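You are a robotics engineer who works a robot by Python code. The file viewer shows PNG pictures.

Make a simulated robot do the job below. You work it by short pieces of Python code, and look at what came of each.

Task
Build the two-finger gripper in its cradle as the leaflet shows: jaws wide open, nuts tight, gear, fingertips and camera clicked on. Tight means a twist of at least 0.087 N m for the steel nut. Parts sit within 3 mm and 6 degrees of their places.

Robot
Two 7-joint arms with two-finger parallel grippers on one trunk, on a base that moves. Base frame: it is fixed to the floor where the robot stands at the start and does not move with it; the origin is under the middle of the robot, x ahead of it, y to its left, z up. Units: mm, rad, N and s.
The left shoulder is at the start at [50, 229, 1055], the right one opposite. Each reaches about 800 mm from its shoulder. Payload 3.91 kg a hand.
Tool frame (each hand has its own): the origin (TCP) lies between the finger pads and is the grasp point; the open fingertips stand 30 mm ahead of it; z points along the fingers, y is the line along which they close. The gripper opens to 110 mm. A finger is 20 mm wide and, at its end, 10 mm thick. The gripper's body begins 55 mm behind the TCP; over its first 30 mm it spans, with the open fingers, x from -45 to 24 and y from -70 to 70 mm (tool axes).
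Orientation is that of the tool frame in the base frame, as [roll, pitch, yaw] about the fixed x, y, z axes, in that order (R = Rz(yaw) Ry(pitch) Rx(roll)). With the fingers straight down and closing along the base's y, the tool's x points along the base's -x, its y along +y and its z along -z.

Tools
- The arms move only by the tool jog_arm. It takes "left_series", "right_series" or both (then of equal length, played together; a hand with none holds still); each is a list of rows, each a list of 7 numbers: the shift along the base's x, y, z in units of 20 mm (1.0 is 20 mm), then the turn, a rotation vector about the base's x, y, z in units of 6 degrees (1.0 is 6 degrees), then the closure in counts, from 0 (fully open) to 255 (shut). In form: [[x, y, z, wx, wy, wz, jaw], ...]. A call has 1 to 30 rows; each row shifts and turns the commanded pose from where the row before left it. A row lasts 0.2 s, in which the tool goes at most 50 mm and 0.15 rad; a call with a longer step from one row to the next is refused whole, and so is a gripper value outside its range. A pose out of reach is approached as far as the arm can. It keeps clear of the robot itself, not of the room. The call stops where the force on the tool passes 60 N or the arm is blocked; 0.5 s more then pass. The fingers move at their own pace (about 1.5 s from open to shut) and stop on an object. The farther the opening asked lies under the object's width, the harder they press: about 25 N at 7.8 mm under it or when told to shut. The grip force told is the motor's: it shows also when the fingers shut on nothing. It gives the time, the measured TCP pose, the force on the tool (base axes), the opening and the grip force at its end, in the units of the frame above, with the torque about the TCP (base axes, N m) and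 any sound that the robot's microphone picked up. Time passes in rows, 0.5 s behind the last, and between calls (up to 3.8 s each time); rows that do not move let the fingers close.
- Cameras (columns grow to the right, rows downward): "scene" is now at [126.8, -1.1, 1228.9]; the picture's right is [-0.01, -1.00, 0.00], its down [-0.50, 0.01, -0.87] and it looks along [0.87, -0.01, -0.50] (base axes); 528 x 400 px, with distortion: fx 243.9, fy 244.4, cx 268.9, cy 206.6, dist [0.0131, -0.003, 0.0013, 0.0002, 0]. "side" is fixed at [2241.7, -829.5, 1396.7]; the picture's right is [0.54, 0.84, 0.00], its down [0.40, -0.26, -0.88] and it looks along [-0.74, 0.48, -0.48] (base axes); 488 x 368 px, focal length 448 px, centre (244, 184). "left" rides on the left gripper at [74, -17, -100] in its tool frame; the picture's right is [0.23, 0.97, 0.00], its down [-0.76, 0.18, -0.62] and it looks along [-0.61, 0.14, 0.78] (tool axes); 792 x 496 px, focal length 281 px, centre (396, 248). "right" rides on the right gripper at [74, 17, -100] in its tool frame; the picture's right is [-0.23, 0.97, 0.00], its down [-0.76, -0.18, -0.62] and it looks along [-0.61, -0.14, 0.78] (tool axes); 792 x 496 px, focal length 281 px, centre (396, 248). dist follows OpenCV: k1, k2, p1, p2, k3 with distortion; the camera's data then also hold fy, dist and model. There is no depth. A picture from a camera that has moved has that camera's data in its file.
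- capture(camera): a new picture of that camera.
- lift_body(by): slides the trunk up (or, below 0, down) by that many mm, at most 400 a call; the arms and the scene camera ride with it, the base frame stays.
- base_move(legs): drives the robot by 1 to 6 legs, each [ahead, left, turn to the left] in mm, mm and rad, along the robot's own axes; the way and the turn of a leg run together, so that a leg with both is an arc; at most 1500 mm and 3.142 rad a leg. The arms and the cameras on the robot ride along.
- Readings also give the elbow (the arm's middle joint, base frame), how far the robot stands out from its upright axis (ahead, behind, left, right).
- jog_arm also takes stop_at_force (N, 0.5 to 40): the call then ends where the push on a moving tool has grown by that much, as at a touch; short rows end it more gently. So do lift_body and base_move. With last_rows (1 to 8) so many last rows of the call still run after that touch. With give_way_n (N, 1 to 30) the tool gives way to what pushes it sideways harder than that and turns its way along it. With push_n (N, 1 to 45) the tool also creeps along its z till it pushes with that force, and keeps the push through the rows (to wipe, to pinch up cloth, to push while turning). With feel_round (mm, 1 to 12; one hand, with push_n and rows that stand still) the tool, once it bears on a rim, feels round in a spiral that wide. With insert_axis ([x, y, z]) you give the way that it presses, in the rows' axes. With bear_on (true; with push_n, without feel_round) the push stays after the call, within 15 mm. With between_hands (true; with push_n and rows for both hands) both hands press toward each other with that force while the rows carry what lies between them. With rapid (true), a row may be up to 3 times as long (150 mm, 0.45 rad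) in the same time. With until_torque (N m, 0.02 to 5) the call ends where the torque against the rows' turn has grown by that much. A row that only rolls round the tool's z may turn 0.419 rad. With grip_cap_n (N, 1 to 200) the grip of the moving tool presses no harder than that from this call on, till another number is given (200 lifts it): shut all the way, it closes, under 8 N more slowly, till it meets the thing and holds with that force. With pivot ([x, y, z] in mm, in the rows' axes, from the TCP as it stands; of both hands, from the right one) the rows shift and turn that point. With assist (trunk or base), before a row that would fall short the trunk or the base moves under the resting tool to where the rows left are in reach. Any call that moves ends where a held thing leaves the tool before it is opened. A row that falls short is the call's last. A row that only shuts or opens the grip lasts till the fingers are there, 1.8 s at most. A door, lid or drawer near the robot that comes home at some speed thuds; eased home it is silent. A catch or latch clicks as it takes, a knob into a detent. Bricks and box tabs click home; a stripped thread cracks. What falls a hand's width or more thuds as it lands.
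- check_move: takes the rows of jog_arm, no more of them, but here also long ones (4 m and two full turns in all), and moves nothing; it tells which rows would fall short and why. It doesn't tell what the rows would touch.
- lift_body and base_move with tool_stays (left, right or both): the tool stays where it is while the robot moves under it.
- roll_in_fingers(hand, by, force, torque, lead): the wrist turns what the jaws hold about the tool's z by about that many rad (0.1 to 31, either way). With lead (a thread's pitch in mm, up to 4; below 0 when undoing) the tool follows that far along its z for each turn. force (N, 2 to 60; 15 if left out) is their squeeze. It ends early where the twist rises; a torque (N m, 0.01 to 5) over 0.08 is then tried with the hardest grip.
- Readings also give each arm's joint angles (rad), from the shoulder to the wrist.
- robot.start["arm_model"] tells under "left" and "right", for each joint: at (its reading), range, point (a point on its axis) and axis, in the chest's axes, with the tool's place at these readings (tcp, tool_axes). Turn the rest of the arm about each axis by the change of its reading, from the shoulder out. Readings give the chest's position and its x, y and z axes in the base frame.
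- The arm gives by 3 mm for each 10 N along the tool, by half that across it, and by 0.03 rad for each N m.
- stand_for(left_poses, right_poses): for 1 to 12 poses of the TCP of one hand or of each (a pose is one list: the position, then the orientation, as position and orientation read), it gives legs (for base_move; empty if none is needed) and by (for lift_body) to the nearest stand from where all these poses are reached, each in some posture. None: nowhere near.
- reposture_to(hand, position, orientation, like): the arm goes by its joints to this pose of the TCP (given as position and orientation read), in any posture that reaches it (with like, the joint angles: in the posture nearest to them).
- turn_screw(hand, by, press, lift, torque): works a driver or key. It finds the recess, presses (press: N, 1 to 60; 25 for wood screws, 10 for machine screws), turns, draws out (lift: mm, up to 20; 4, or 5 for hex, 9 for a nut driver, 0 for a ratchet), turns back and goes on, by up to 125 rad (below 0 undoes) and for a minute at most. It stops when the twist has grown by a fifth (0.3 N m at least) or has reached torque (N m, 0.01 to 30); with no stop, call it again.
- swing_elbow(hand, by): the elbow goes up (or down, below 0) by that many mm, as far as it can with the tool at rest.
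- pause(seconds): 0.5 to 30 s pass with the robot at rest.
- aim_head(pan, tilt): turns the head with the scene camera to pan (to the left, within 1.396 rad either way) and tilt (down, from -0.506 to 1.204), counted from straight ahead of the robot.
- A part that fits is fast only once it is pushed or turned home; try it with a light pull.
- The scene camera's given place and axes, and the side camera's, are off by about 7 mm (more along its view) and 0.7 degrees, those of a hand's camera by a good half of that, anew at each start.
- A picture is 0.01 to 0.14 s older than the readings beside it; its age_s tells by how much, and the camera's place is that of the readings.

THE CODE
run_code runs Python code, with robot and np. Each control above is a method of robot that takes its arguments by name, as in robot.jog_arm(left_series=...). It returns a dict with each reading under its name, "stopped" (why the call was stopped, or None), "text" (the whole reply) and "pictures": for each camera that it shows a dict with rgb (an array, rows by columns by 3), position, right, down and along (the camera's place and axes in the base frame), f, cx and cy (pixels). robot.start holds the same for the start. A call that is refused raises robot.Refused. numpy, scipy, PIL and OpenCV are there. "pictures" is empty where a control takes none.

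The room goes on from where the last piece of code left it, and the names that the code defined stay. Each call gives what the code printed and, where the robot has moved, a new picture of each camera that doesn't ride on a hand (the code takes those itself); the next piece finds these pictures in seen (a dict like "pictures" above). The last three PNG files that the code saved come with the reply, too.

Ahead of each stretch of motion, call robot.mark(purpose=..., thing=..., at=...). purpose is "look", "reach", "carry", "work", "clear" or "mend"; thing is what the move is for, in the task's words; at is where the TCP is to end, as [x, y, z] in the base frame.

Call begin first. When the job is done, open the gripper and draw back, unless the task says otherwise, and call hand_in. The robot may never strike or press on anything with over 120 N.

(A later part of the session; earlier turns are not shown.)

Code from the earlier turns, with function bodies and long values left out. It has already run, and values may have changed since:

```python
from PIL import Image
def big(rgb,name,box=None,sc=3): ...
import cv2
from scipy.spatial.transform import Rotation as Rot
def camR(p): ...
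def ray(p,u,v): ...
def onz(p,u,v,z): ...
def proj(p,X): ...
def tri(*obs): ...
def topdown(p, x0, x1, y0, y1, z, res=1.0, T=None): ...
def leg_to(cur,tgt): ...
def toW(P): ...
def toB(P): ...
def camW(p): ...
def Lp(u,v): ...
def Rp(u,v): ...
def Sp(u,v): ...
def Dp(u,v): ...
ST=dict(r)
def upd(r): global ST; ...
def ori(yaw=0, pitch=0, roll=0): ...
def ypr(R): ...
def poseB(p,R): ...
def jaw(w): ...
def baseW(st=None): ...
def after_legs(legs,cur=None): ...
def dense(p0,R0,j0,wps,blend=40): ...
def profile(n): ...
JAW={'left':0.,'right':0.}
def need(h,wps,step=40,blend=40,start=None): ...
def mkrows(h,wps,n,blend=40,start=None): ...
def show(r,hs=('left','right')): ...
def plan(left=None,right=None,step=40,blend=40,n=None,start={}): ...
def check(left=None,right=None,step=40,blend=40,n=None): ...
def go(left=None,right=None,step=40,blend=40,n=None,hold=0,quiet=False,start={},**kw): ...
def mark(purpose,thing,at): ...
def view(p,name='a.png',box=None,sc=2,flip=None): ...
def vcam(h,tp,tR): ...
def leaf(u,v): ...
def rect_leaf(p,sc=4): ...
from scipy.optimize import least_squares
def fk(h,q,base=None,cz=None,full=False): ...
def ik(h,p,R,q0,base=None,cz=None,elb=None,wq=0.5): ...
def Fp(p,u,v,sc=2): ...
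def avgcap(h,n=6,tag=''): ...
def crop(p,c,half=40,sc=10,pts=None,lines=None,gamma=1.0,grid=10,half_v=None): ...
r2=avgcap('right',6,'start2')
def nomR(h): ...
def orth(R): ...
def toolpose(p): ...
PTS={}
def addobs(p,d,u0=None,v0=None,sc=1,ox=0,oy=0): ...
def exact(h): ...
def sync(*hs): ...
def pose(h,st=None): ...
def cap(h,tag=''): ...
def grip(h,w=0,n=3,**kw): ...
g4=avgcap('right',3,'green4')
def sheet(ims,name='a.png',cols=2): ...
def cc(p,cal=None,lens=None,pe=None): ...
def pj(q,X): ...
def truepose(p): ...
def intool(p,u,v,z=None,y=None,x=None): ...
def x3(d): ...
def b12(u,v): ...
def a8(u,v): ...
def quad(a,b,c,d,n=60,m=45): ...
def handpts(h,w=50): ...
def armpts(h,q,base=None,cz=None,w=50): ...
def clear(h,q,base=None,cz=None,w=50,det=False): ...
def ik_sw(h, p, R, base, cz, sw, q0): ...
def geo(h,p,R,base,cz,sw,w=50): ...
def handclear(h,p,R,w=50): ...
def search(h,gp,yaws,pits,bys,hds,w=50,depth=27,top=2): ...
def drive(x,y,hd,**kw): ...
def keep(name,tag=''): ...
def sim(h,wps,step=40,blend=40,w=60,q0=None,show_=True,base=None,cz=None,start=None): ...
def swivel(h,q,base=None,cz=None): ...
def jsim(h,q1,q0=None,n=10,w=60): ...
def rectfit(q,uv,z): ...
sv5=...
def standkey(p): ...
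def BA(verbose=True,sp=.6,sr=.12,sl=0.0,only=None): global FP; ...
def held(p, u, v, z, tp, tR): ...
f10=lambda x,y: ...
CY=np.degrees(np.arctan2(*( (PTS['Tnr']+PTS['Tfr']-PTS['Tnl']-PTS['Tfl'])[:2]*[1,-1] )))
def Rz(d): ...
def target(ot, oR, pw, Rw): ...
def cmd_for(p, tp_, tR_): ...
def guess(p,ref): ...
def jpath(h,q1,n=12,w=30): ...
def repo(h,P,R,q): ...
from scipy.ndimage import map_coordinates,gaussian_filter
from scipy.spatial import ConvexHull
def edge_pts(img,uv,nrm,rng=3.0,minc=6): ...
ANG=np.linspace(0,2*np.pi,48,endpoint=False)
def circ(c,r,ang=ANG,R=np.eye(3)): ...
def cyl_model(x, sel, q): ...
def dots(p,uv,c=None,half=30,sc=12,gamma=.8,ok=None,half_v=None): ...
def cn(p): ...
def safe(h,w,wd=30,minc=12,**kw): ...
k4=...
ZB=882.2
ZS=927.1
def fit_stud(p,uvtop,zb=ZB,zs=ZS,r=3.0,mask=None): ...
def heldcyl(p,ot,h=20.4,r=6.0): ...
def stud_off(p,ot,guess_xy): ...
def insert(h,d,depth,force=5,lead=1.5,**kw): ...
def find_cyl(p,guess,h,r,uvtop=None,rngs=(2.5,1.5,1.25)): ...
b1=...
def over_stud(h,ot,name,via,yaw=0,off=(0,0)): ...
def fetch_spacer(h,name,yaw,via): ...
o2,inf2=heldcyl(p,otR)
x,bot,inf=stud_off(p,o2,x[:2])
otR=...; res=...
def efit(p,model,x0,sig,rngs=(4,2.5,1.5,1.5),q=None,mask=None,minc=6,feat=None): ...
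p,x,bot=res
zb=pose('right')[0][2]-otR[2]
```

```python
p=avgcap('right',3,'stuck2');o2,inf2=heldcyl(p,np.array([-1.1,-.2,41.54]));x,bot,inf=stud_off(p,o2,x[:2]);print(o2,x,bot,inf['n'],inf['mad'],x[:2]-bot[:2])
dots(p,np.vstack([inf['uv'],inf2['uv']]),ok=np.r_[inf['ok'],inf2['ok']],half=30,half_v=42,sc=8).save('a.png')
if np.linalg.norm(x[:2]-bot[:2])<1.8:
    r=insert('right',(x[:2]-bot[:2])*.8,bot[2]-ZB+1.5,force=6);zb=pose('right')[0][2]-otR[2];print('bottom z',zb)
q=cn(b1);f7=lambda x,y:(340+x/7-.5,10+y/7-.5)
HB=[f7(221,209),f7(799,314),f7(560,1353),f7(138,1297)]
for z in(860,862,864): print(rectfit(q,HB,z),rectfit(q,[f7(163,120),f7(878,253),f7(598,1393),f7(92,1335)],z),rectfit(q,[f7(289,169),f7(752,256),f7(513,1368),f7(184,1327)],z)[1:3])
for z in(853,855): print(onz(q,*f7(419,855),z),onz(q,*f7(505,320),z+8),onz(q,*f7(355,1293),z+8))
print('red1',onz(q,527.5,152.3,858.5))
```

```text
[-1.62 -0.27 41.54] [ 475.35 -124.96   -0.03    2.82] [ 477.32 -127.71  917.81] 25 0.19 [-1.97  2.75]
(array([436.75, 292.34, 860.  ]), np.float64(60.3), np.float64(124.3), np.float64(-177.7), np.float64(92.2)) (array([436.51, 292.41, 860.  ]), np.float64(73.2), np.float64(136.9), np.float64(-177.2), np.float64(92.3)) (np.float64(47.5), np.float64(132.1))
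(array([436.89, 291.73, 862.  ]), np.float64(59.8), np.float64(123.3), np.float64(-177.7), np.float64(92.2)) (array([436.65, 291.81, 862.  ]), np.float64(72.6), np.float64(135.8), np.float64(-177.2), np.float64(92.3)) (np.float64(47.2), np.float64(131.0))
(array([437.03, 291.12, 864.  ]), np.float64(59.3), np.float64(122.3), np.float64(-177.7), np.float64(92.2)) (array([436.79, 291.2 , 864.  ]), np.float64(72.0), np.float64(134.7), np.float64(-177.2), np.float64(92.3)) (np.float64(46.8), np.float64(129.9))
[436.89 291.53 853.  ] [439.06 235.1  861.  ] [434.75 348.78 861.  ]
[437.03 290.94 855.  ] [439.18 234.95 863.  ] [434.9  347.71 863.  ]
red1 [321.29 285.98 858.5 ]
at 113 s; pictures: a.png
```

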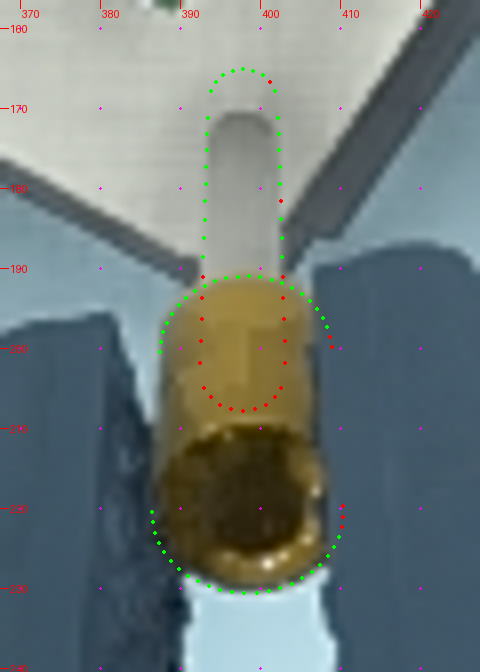

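```python
x,bot,inf=stud_off(p,o2,(477.6,-127.4));print(x,bot,inf['n'],inf['mad'],x[:2]-bot[:2])
dots(p,np.vstack([inf['uv'],inf2['uv']]),ok=np.r_[inf['ok'],inf2['ok']],half=30,half_v=42,sc=8).save('a.png')
if np.linalg.norm(x[:2]-bot[:2])<1.5:
    r=insert('right',(x[:2]-bot[:2])*.8,bot[2]-ZB+1.5,force=6);zb=pose('right')[0][2]-otR[2];print('bottom z',zb)
```

```text
[ 477.23 -128.03   -0.      2.96] [ 477.32 -127.71  917.81] 22 0.08 [-0.09 -0.32]
right pos [ 477.1 -124.   922.8] ypr [-45.12  -0.    -0.21] F [-1.1 -0.5  2.1] T [0.01 0.03 0.  ] w 11.0 gf 17.0 elb [ 373. -376. 1242.] q [1.457, 0.653, -1.997, 1.93, -1.847, 1.15, -1.107]
t 115.4 stopped None base [117.05  54.42  -0.11] chest z 1277.6 {"right joints allow a turn about the tool's z of": [4.189, -1.92]}
went [ -0.65   0.69 -35.17]
bottom z 882.6482351509904
at 115 s; pictures: scene, side, a.png
```

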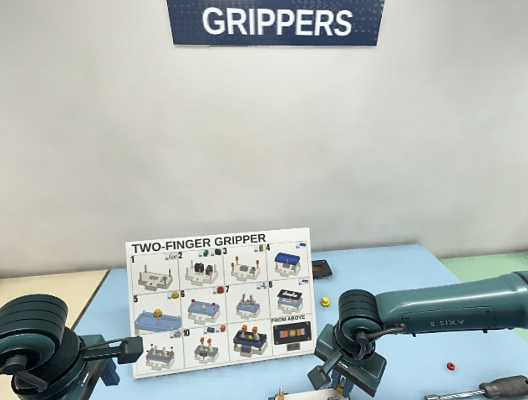

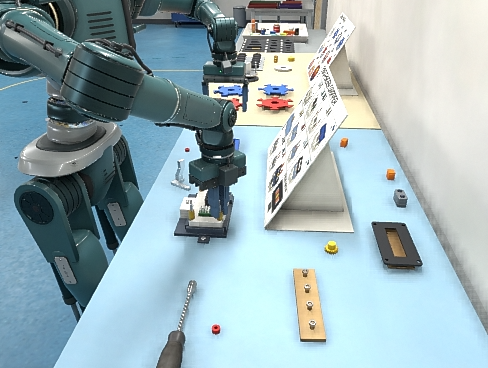

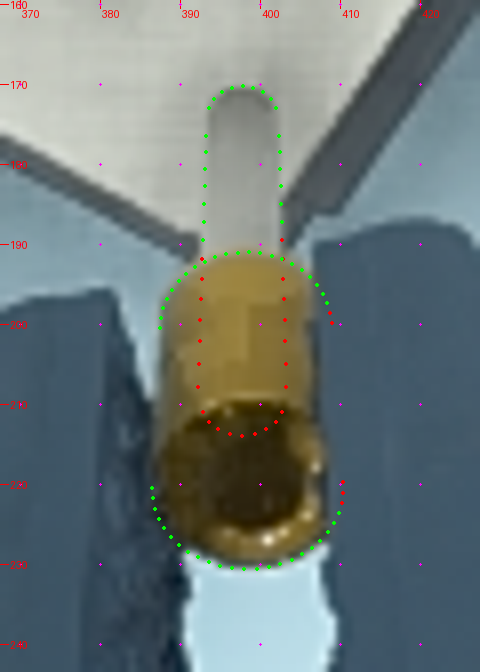

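```python
sheet([crop(k4,(715,200),35,10),crop(r2,(437,248),14,25)],'a.png')
print(tri((cn(k4),727,207),(cc(r2),437.2,252.3)))
for yaw,pit in[(0,0),(-45,0),(-90,0),(-90,-6),(-60,-6),(-30,0)]:
    R=ori(yaw,pit);p_=np.array([713,-174,861.])-30*R[:,2]
    print(yaw,pit,handclear('right',p_,R,30),geo('right',p_,R,baseW(),1278,70))
```

```text
(array([ 708.05, -173.71,  869.99]), [0.7, 0.7])
0 0 (np.float64(20.0), np.float64(180.0), np.float64(4.0)) None
-45 0 (np.float64(-21.0), np.float64(137.0), np.float64(4.0)) None
-90 0 (np.float64(21.0), np.float64(145.0), np.float64(4.0)) None
-90 -6 (np.float64(27.0), np.float64(145.0), np.float64(4.0)) None
-60 -6 (np.float64(-1.0), np.float64(126.0), np.float64(4.0)) None
-30 0 (np.float64(-14.0), np.float64(146.0), np.float64(4.0)) None
at 115 s; pictures: a.png
```

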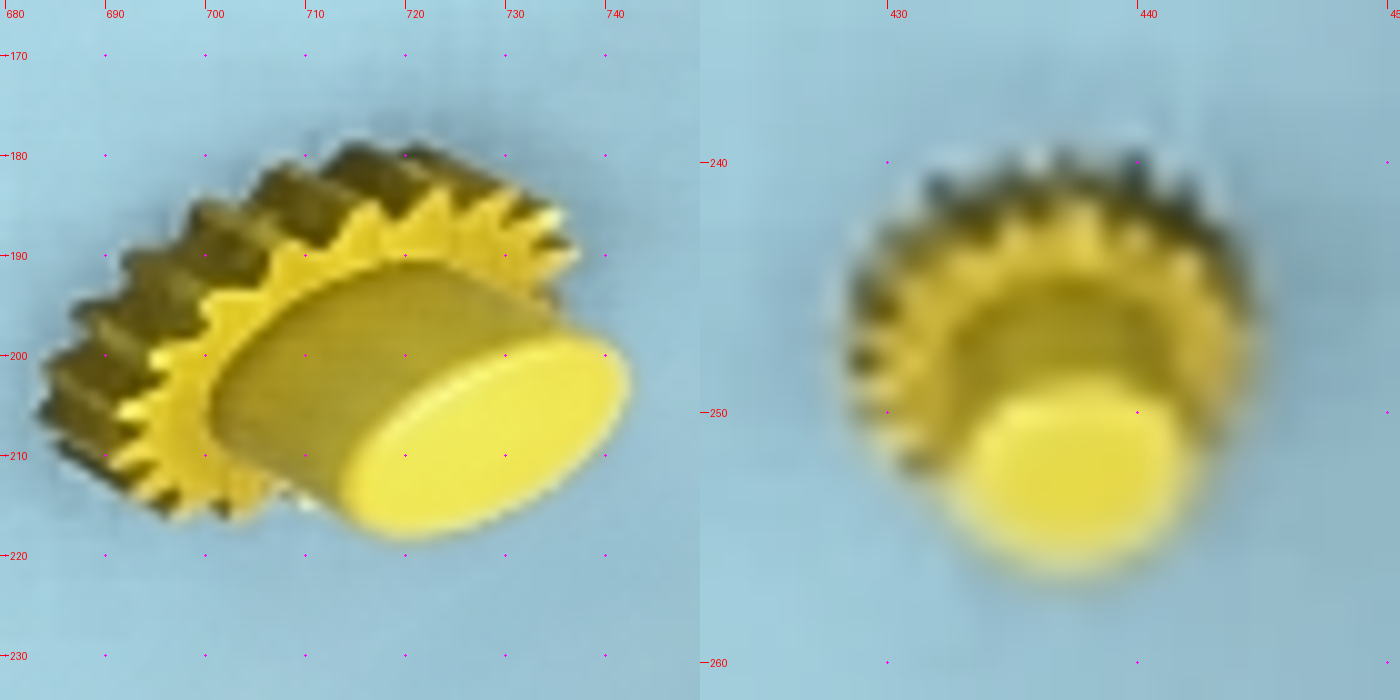

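```python
mark('clear','brass spacer',pose('right')[0]+[0,0,60])
grip('right',21,2);sync('left','right');p0=pose('right')[0]
RG=ori(-265,8);GT=np.array([708,-174,860.])-30*RG[:,2]
wr=[(p0+[0,0,70],None,21),((560,-260,1015),ori(-150,3),30),((640,-250,1015),ori(-230,6),30),(GT+[0,-4,120],RG,30)]
wl=[((437,291.2,1005),ori(92.3),90)]
if safe('right',wr,30,blend=50):
    mark('reach','gear',GT)
    go(right=wr,left=wl,blend=50)
    q=np.array(ST['right_joint angles']);cl=[clear('right',q,None,ST['chest position'][2]-d,30) for d in(0,20,40,55,70)];print(cl)
    if min(cl)>15:
        r=upd(robot.lift_body(by=-70));show(r)
        b2=avgcap('left',3,'blue2');ge1=avgcap('right',3,'gear1');view(b2,'a.png',sc=1.6);view(ge1,'b.png',sc=1.6)
```

```text
right pos [ 477.2 -124.2  921.4] ypr [-45.12  -0.    -0.21] F [ 0.   0.6 -0.7] T [-0.   -0.03 -0.03] w 21.3 gf 0.0 elb [ 373. -376. 1242.] q [1.456, 0.651, -1.998, 1.929, -1.848, 1.15, -1.107]
t 116.2 stopped None base [117.11  54.34  -0.11] chest z 1277.5 {'left_mean force': [-0.12, 0.18, -0.24], 'right_mean force': [0.02, -0.16, 0.58], "right joints allow a turn about the tool's z of": [4.189, -1.92]}
30 rows: every row is in reach
min clearance 36 at 33 q [ 1.52  0.33 -1.81  0.81 -1.29  1.32  1.81]
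left pos [ 437.5  290.2 1006.3] ypr [92.28  0.06 -0.03] F [-0.4 -0.2 -0.4] T [-0.01  0.01  0.02] w 90.5 gf 0.1 elb [ 310.  563. 1231.] q [1.059, 1.297, -1.372, 2.391, -1.881, 1.471, -0.325]
right pos [ 708.  -181.4 1009.3] ypr [94.97  7.85 -0.03] F [0.5 0.1 0.7] T [-0.01  0.   -0.01] w 30.0 gf 0.0 elb [ 425. -287. 1255.] q [1.508, 0.33, -1.777, 0.792, -1.318, 1.335, 1.801]
t 124.0 stopped None base [117.11  54.34  -0.11] chest z 1277.7 {"left joints allow a turn about the tool's z of": [2.618, -3.316], "right joints allow a turn about the tool's z of": [1.222, -4.712]}
[np.float64(41.788901980153085), np.float64(43.58213898291333), np.float64(43.67203805736979), np.float64(45.19202798026649), np.float64(45.12461640912809)]
left pos [436.5 290.5 936.4] ypr [92.28  0.06 -0.03] F [ 0.2  0.1 -0.2] T [ 0.02 -0.02  0.  ] w 90.5 gf 0.0 elb [ 311.  563. 1158.] q [1.019, 1.293, -1.333, 2.388, -1.888, 1.478, -0.328]
right pos [ 708.7 -181.9  941. ] ypr [95.03  7.85 -0.15] F [-0.1  1.1  0.7] T [-0.   -0.01 -0.02] w 30.0 gf 0.0 elb [ 428. -291. 1190.] q [1.515, 0.328, -1.798, 0.792, -1.299, 1.326, 1.798]
t 125.3 stopped None base [117.05  54.42  -0.11] chest z 1211.1 {}
at 125 s; pictures: scene, side, a.png, b.png
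```

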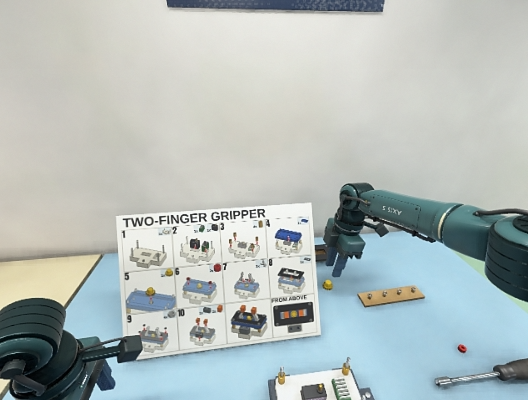

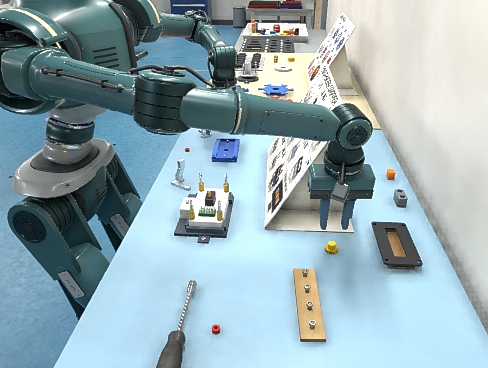

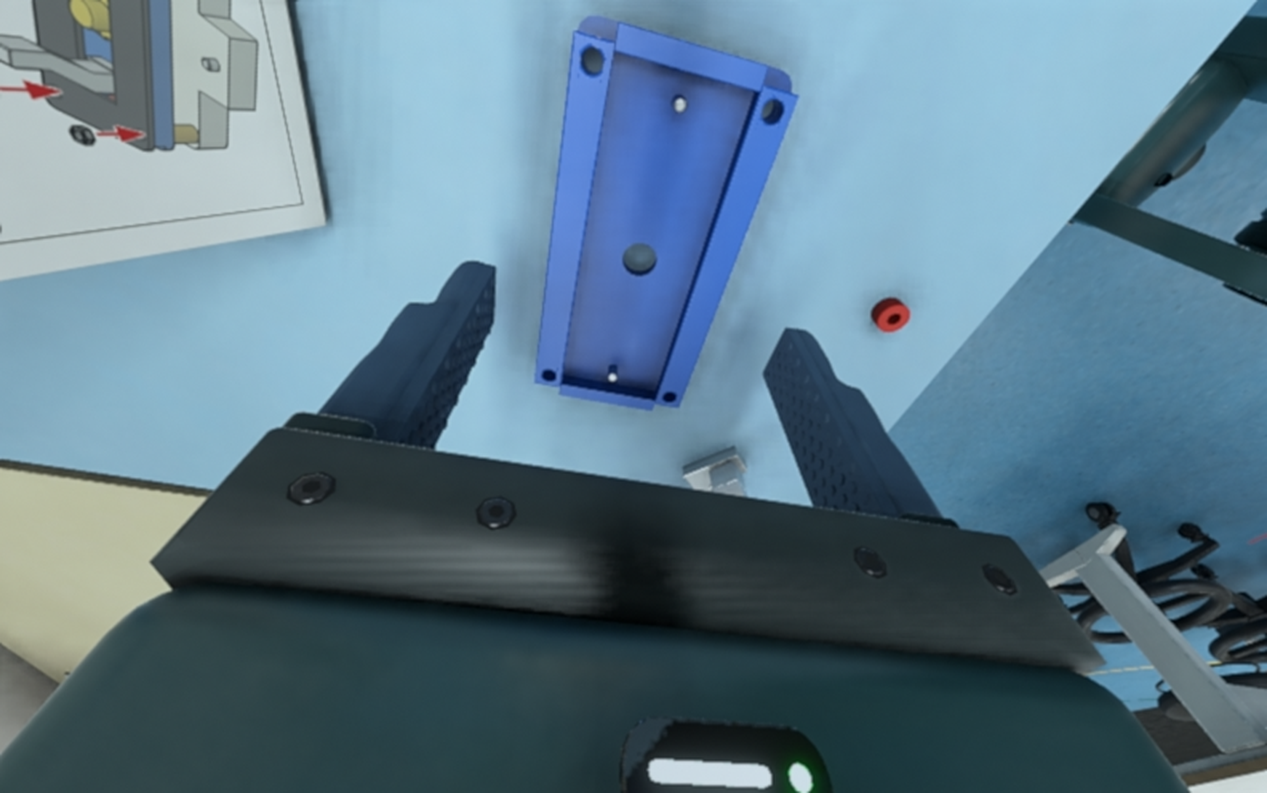

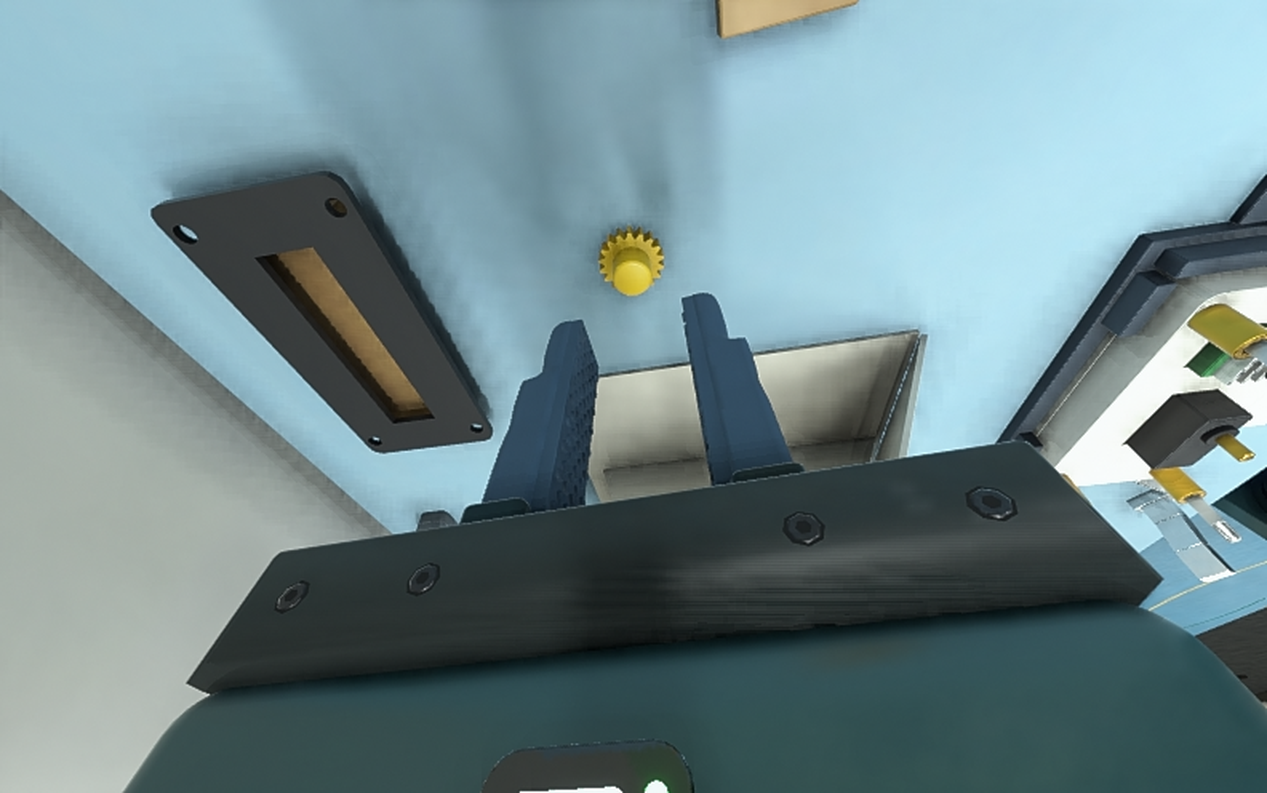

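```python
def seg(a,b,n=8,m=.08):
    a,b=np.array(a,float),np.array(b,float);u=np.linspace(m,1-m,n)[:,None];A=a+(b-a)*u;return A,A+(b-a)/np.linalg.norm(b-a)*.2
def join(L): return np.vstack([l[0] for l in L]),np.vstack([l[1] for l in L])
def plate_edges(W=36,Wi=23.4,Lr=67.3,Li=65,Le=71.6,hr=3.4,hx=61.15,hy=29.65):
    L=[]
    for s_ in(-1,1):
        L+=[seg((-Lr,s_*W,0),(Lr,s_*W,0),22),seg((-Li,s_*Wi,0),(Li,s_*Wi,0),22),seg((s_*Li,-Wi,0),(s_*Li,Wi,0),8),seg((s_*Le,-Wi,0),(s_*Le,Wi,0),8)]
        for t in(-1,1): L+=[circ((s_*hx,t*hy,0),hr,ANG[::4]),seg((s_*Lr,t*Wi,0),(s_*Lr,t*W,0),3,.25)]
    return join(L)
def rigid(edges):
    def model(x,sel,q):
        A,B=edges(*x[6:]);R=Rot.from_euler('ZYX',[x[3],x[4],x[5]],degrees=True).as_matrix();return A@R.T+x[:3],B@R.T+x[:3],0
    return model
def finger_mask(p,pad=2):
    tp,tR=toolpose(p);q=cn(p);H=[]
    for s_ in(-1,1):
        w=p['w']/2+1;P=np.array([(x,s_*(w+y),z) for x in(-10,10) for y,z in((0,30),(9,30),(0,-55),(24,-55),(16,5))]);u=pj(q,P@tR.T+tp);H.append(u[ConvexHull(u).vertices].astype(np.float32))
    P=np.array([(x,y,z) for x in(-45,24) for y in(-72,72) for z in(-55,-80)]);u=pj(q,P@tR.T+tp);H.append(u[ConvexHull(u).vertices].astype(np.float32))
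    return lambda U:np.array([all(cv2.pointPolygonTest(h_,(float(a),float(b)),True)<-pad for h_ in H) for a,b in U])
xs=[]
for p in(b1,b2):
    x,inf=efit(p,rigid(plate_edges),[437,291.2,864,92.3,0,0,36,23.4,67.3,65,71.6,3.4],[4,4,3,2,.01,.01,1,1,1,1,1,.5],q=cn(p),rngs=(3,2,1.5,1.25),mask=finger_mask(p),minc=4);print(x,inf['n'],inf['N'],inf['mad']);xs.append(x)
im1=dots(b2,inf['uv'],ok=inf['ok'],half=100,half_v=130,sc=4);XB=x
def gear_edges(rh=8,hh=12.5,ht=7.5):
    return join([circ((0,0,ht+hh-.5),rh,ANG)])
P0=onz(cn(ge1),395.5,173.5,869.5)
x,inf=efit(ge1,rigid(lambda r:circ((0,0,0),r,ANG)),[P0[0],P0[1],869.3,0,0,0,8],[3,3,.01,.01,.01,.01,.5],q=cn(ge1),rngs=(2,1.5,1.25));print(x,inf['n'],inf['mad']);XG=x
sheet([im1,dots(ge1,inf['uv'],ok=inf['ok'],half=32,sc=14)],'a.png')
print('cover',[ (z,rectfit(cn(ge1),[((u+.5)/1.6-.5,(v+.5)/1.6-.5) for u,v in[(336,207),(185,234),(375,441),(477,428)]],z)) for z in(860,863,866)])
```

```text
[437.07 291.18 864.24  92.28  -0.    -0.    36.28  24.14  66.76  65.35  71.86   3.48] 177 180 0.17
[436.06 291.95 862.99  92.2   -0.     0.    36.19  23.95  66.72  65.32  71.77   3.52] 178 180 0.2
[ 707.92 -172.57  869.3    -0.      0.      0.      7.72] 48 0.17
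cover [(860, (array([ 842.73, -148.96,  860.  ]), np.float64(62.5), np.float64(129.3), np.float64(0.8), np.float64(90.6))), (863, (array([ 840.15, -151.1 ,  863.  ]), np.float64(61.4), np.float64(127.0), np.float64(0.8), np.float64(90.6))), (866, (array([ 837.58, -153.24,  866.  ]), np.float64(60.3), np.float64(124.7), np.float64(0.8), np.float64(90.6)))]
at 125 s; pictures: a.png
```

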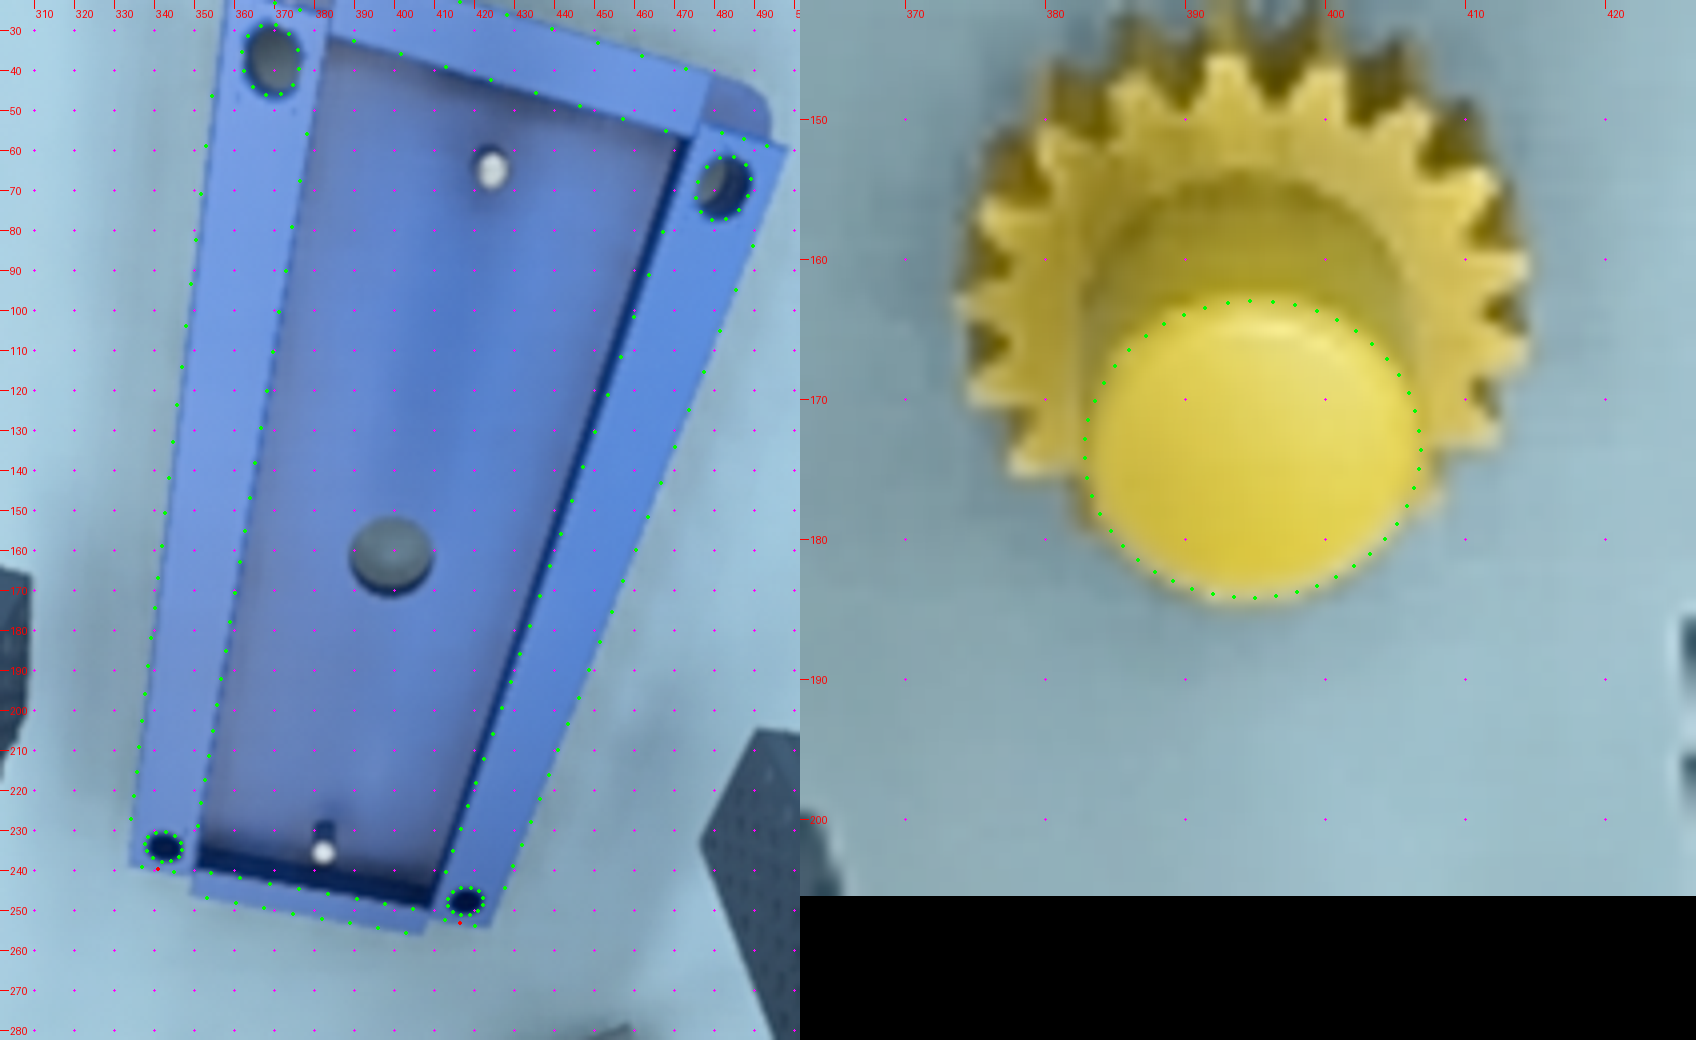

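```python
def teeth(rt=13.2,rr=10.8):
    L=[]
    for k in range(20):
        a=np.radians(18*k);P=lambda r,d:(r*np.cos(a+np.radians(d)),r*np.sin(a+np.radians(d)),0)
        L+=[seg(P(rr,-7),P(rt,-1.7),2,.3),seg(P(rt,1.7),P(rr,7),2,.3)]
    return join(L)
def gear_phase(p,c,z,q=None,mask=None):
    q=q or cn(p);img=gaussian_filter(p['rgb'].astype(float),(.4,.4,0));f=img[...,0]+img[...,1]-img[...,2]*1.5;best=[]
    a=np.radians(np.arange(0,360,1.));out=[]
    for r_ in(11.8,12.4):
        uv=pj(q,np.c_[c[0]+r_*np.cos(a),c[1]+r_*np.sin(a),np.full(len(a),z)]);v=map_coordinates(f,[uv[:,1],uv[:,0]],order=1)
        v=v-np.convolve(np.r_[v[-9:],v,v[:8]],np.ones(18)/18,'valid')
        if mask is not None: v=v*mask(uv)
        out.append([(n,round(abs((v*np.exp(1j*n*a)).mean()),1),round(np.degrees(np.angle((v*np.exp(1j*n*a)).mean()))/n,1)) for n in(18,19,20,21,22)])
    return out
print(gear_phase(ge1,XG,857.3))
GT=np.array([XG[0],XG[1],861.])-30*RG[:,2]
wl=[((XB[0],XB[1],884),ori(XB[3]),84)];wr=[(GT,RG,27)]
if safe('right',wr,30,step=18):
    mark('reach','blue plate and gear',wl[0][0])
    go(left=wl,right=wr,step=18)
    r=upd(robot.jog_arm(left_series=[[0]*6+[255]],right_series=[[0]*6+[255]],grip_cap_n=30));JAW['left']=JAW['right']=255.;show(r)
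    b3=avgcap('left',3,'blue3');ge2=avgcap('right',3,'gear2')
    sheet([Image.fromarray(b3['rgb']).crop((270,0,560,330)).resize((870,990),Image.LANCZOS),crop(ge2,(397,195),35,12)],'a.png')
```

```text
[[(18, np.float64(11.5), np.float64(5.0)), (19, np.float64(1.4), np.float64(-4.0)), (20, np.float64(1.7), np.float64(4.8)), (21, np.float64(2.1), np.float64(7.6)), (22, np.float64(0.7), np.float64(-1.2))], [(18, np.float64(15.1), np.float64(5.1)), (19, np.float64(1.5), np.float64(-5.9)), (20, np.float64(2.2), np.float64(4.7)), (21, np.float64(3.4), np.float64(7.4)), (22, np.float64(0.8), np.float64(-1.7))]]
4 rows: every row is in reach
min clearance 37 at 3 q [ 1.42  0.27 -1.81  0.72 -1.31  1.25  1.77]
left pos [436.3 290.4 885.8] ypr [92.28  0.17 -0.03] F [ 0.1 -0.5 -0.1] T [-0.02 -0.04  0.  ] w 84.3 gf 0.0 elb [ 316.  557. 1141.] q [0.911, 1.248, -1.403, 2.313, -2.039, 1.379, -0.328]
right pos [ 709.5 -174.9  889.2] ypr [95.09  7.96 -0.02] F [0.1 0.4 0. ] T [ 0.   -0.04 -0.03] w 27.2 gf 0.0 elb [ 432. -268. 1161.] q [1.417, 0.262, -1.803, 0.675, -1.311, 1.258, 1.744]
t 127.0 stopped None base [117.11  54.34  -0.11] chest z 1211.1 {"left joints allow a turn about the tool's z of": [2.618, -3.316], "right joints allow a turn about the tool's z of": [1.222, -4.712]}
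left pos [436.3 290.6 885.5] ypr [92.28  0.17 -0.03] F [-0.  -0.1  0.7] T [ 0.13  0.03 -0.01] w 71.8 gf 25.5 elb [ 316.  557. 1141.] q [0.911, 1.25, -1.403, 2.313, -2.04, 1.377, -0.326]
right pos [ 709.5 -174.9  889.2] ypr [94.51  7.79 -0.09] F [-0.1 -0.2  0. ] T [0.02 0.   0.  ] w 14.2 gf 25.8 elb [ 432. -271. 1160.] q [1.417, 0.264, -1.803, 0.679, -1.311, 1.257, 1.754]
t 128.0 stopped None base [117.11  54.34  -0.11] chest z 1211.1 {'left_mean force': [-0.09, 0.14, -0.19], 'right_mean force': [-0.1, -0.03, 0.1], "left joints allow a turn about the tool's z of": [2.618, -3.316], "right joints allow a turn about the tool's z of": [1.222, -4.712]}
at 128 s; pictures: scene, side, a.png
```

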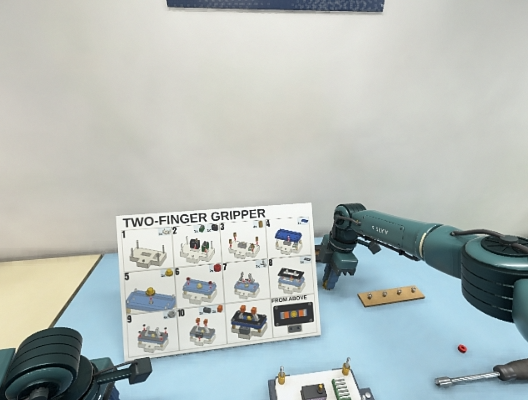

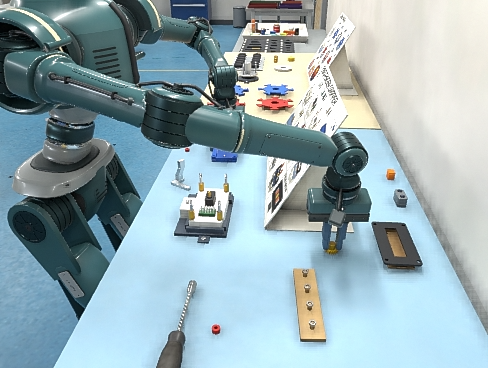

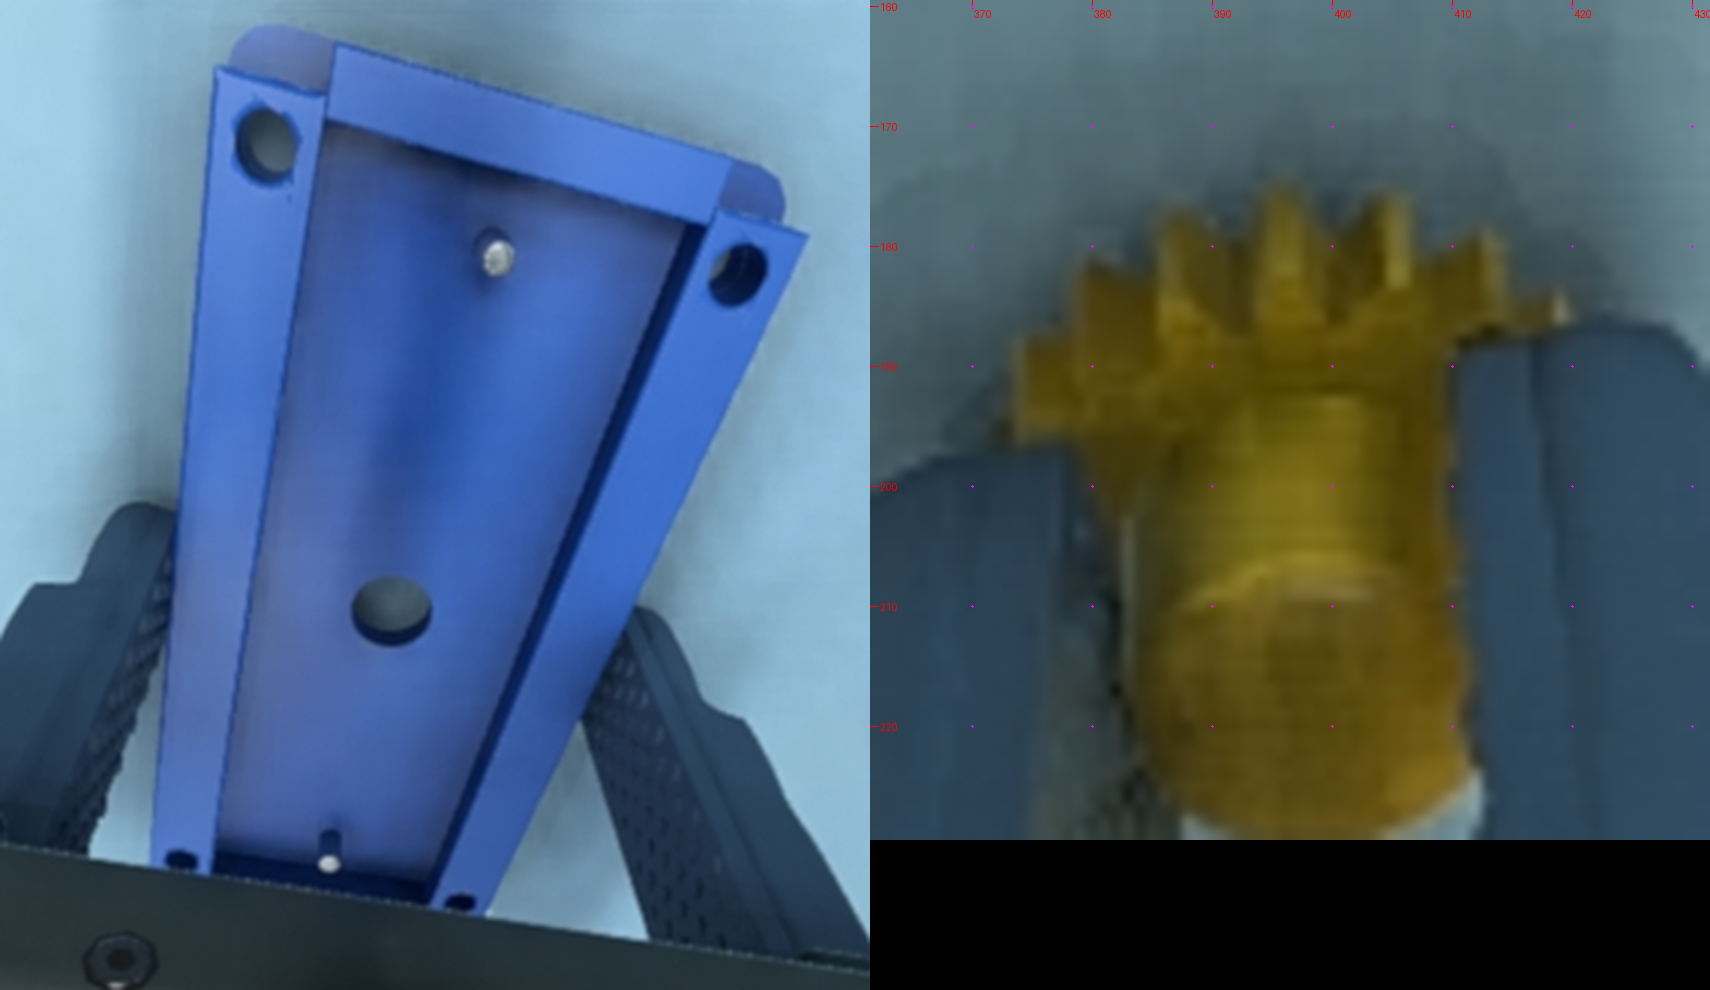

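```python
PD=[36.2,24.0,66.75,65.3,71.8,3.5]
def fit_plate(p,x0,sig=(3,3,2,1.5,1,1),rngs=(3,2,1.5,1.25)):
    return efit(p,rigid(lambda:plate_edges(*PD)),x0,sig,q=cn(p),rngs=rngs,mask=finger_mask(p),minc=4)
def xR(x): return Rot.from_euler('ZYX',x[3:6],degrees=True).as_matrix()
def to_tool(p,x):
    tp,tR=toolpose(p);return tR.T@(np.array(x[:3])-tp),tR.T@xR(x)
def from_tool(p,ot,oR):
    tp,tR=toolpose(p);return np.r_[tp+tR@ot,Rot.from_matrix(tR@oR).as_euler('ZYX',degrees=True)]
x,inf=fit_plate(b3,list(XB[:6]));print(x,inf['n'],inf['mad'],toolpose(b3)[0]);PLo=to_tool(b3,x);print(PLo[0])
C0=np.mean([PTS[n] for n in('Tnl','Tnr','Tfl','Tfr')],0);print(C0,CY)
def base_edges(hx=36,hy=71.7,sx=63.6,sy=26,ex=11,ey=106.5,ez=-27.5):
    L=[seg((-sx,-sy,0),(-sx,sy,0),12),seg((hx,-hy+8,0),(hx,hy-8,0),24)]
    for s_ in(-1,1):
        L+=[seg((-sx,s_*sy,0),(-hx-2,s_*sy,0),8),seg((-hx+8,s_*hy,0),(hx-8,s_*hy,0),14),seg((-hx,s_*(sy+3),0),(-hx,s_*(hy-8),0),8)]
        L+=[seg((-ex,s_*ey,ez),(ex,s_*ey,ez),6),seg((-ex,s_*ey,ez),(-ex,s_*(ey-14),ez),5),seg((ex,s_*ey,ez),(ex,s_*(ey-14),ez),5)]
    return join(L)
ims=[]
for p in(g4,sv5,r2):
    x,inf=efit(p,rigid(base_edges),[C0[0],C0[1],ZB,CY,0,0,36,71.7,63.6,26,11,106.5,-27.5],[.2,.2,.2,.05,.01,.01,1,1,1,1,1,1,.5],q=cc(p),rngs=(2.5,1.5,1.25),mask=finger_mask(p),minc=4);print(x,inf['n'],inf['mad'])
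    if p is not r2: ims.append(dots(p,inf['uv'],ok=inf['ok'],c=(450,125),half=170,half_v=125,sc=3))
sheet(ims,'a.png',1)
```

```text
[435.86 291.26 864.24  92.21  -0.12   0.58] 123 0.22 [435.63 291.27 884.48]
[ 0.08 -0.18 20.24]
[446.48 -66.04 927.27] 0.6112972290934421
[446.75 -66.19 882.32   0.59  -0.     0.    36.11  72.29  63.81  25.9   12.29 106.33 -28.  ] 116 0.18
[446.55 -66.19 882.15   0.6   -0.     0.    36.12  71.89  63.39  25.84  11.42 105.89 -27.59] 79 0.1
[446.77 -66.05 882.24   0.61  -0.    -0.    36.21  72.21  63.6   26.    12.19 106.23 -27.63] 83 0.14
at 128 s; pictures: a.png
```

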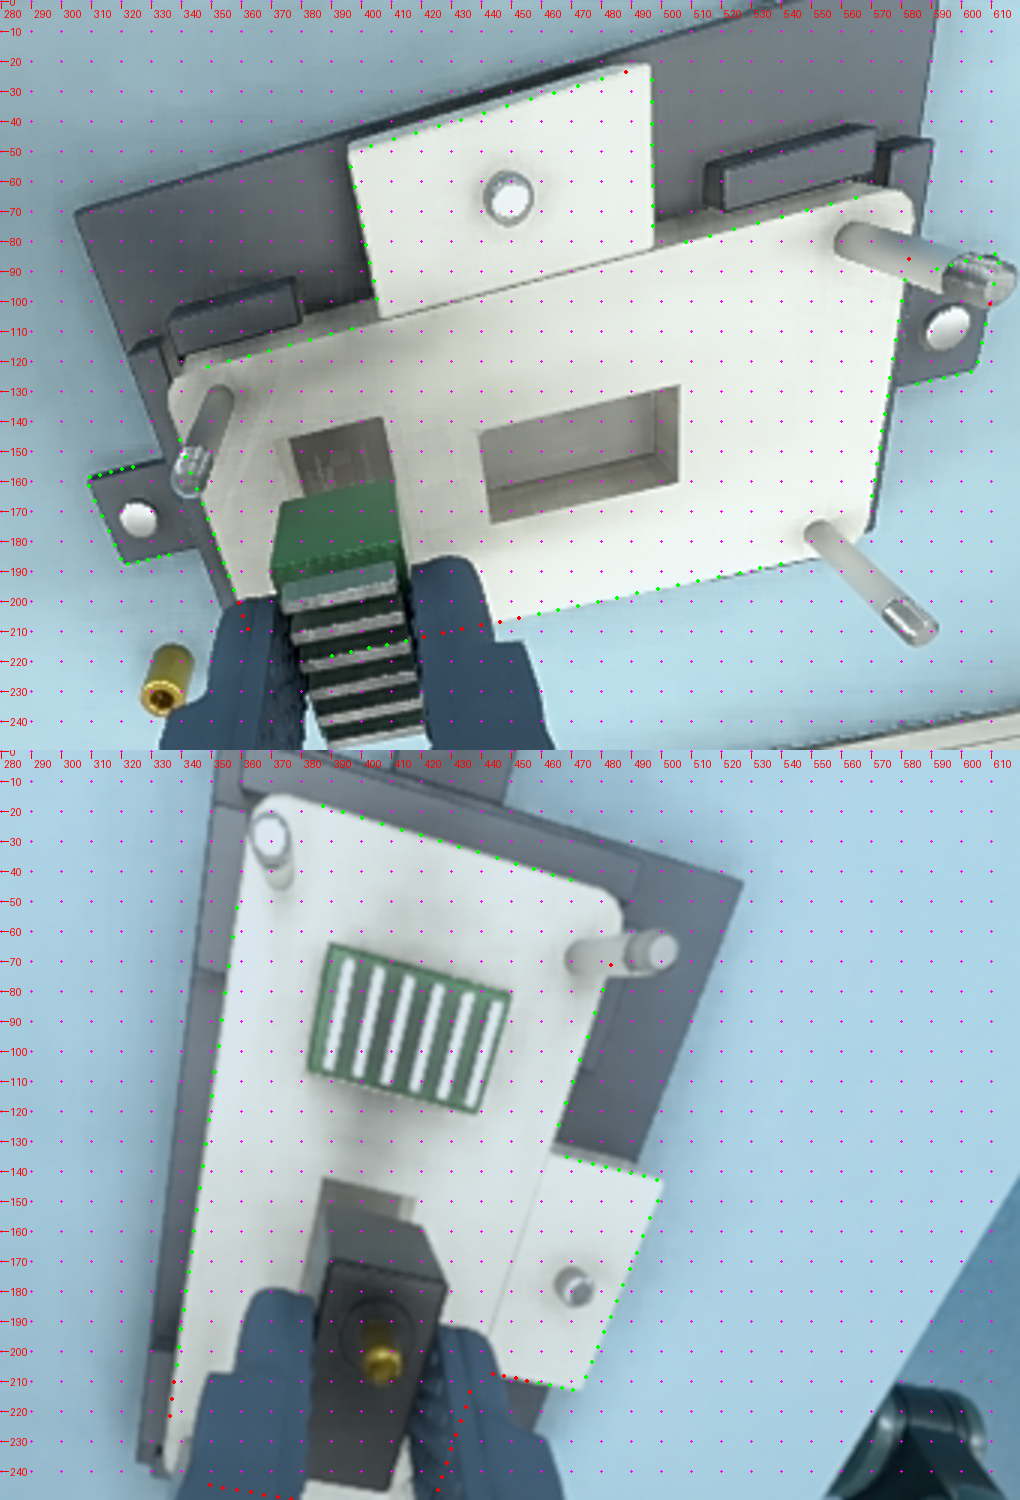

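```python
BD=[36.1,72.0,63.6,25.9,12,106.2,-27.7]
GEpose=toolpose(ge2)
HP=14.2
T=target(*PLo,[C0[0]-.8,C0[1]+1,ZS+5+HP],Rz(90+CY));print(T[0],ypr(T[1]))
p0=pose('left')[0];g0=pose('right')[0]
wl=[(p0+[0,0,60],None),((452,180,985),None),(T[0]+[0,15,18],T[1]),T]
wr=[(g0+[0,-3,50],None),((620,-300,985),ori(100.6,8))]
if safe('left',wl,72) and safe('right',wr,16):
    mark('carry','blue plate',T[0]-[0,0,30])
    go(left=wl,right=wr)
    b4=avgcap('left',3,'blue4');x,inf=fit_plate(b4,from_tool(b4,*PLo));PLo=to_tool(b4,x);print(x,inf['n'],inf['mad'],PLo[0])
    view(b4,'a.png',box=(270,0,600,330),sc=4)
```

```text
[445.25 -64.98 966.53] [90.67  0.04 -0.72]
14 rows: every row is in reach
min clearance 77 at 0 q [ 1.24  0.02 -1.44  1.73 -1.9   1.74  0.21]
8 rows: every row is in reach
min clearance 35 at 0 q [ 1.64  0.82 -1.81  1.32 -1.33  1.37  1.73]
left pos [448.  -65.6 964.3] ypr [90.62 -0.29 -0.61] F [-0.3 -0.5 -0.5] T [-0.   -0.03  0.  ] w 71.8 gf 25.4 elb [ 485.  234. 1123.] q [1.288, 0.01, -1.484, 1.695, -1.854, 1.682, 0.206]
right pos [ 622.1 -301.   982.4] ypr [100.76   8.37   0.09] F [ 0.2 -0.3  0.3] T [ 0.03 -0.    0.01] w 14.2 gf 24.7 elb [ 342. -410. 1220.] q [1.628, 0.812, -1.796, 1.281, -1.333, 1.386, 1.707]
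t 131.2 stopped None base [117.05  54.42  -0.11] chest z 1210.6 {"left joints allow a turn about the tool's z of": [3.142, -2.967], "right joints allow a turn about the tool's z of": [1.222, -4.712]}
[445.17 -65.83 944.82  90.64   0.95  -0.97] 123 0.26 [ 0.17  0.12 20.48]
at 131 s; pictures: scene, side, a.png
```

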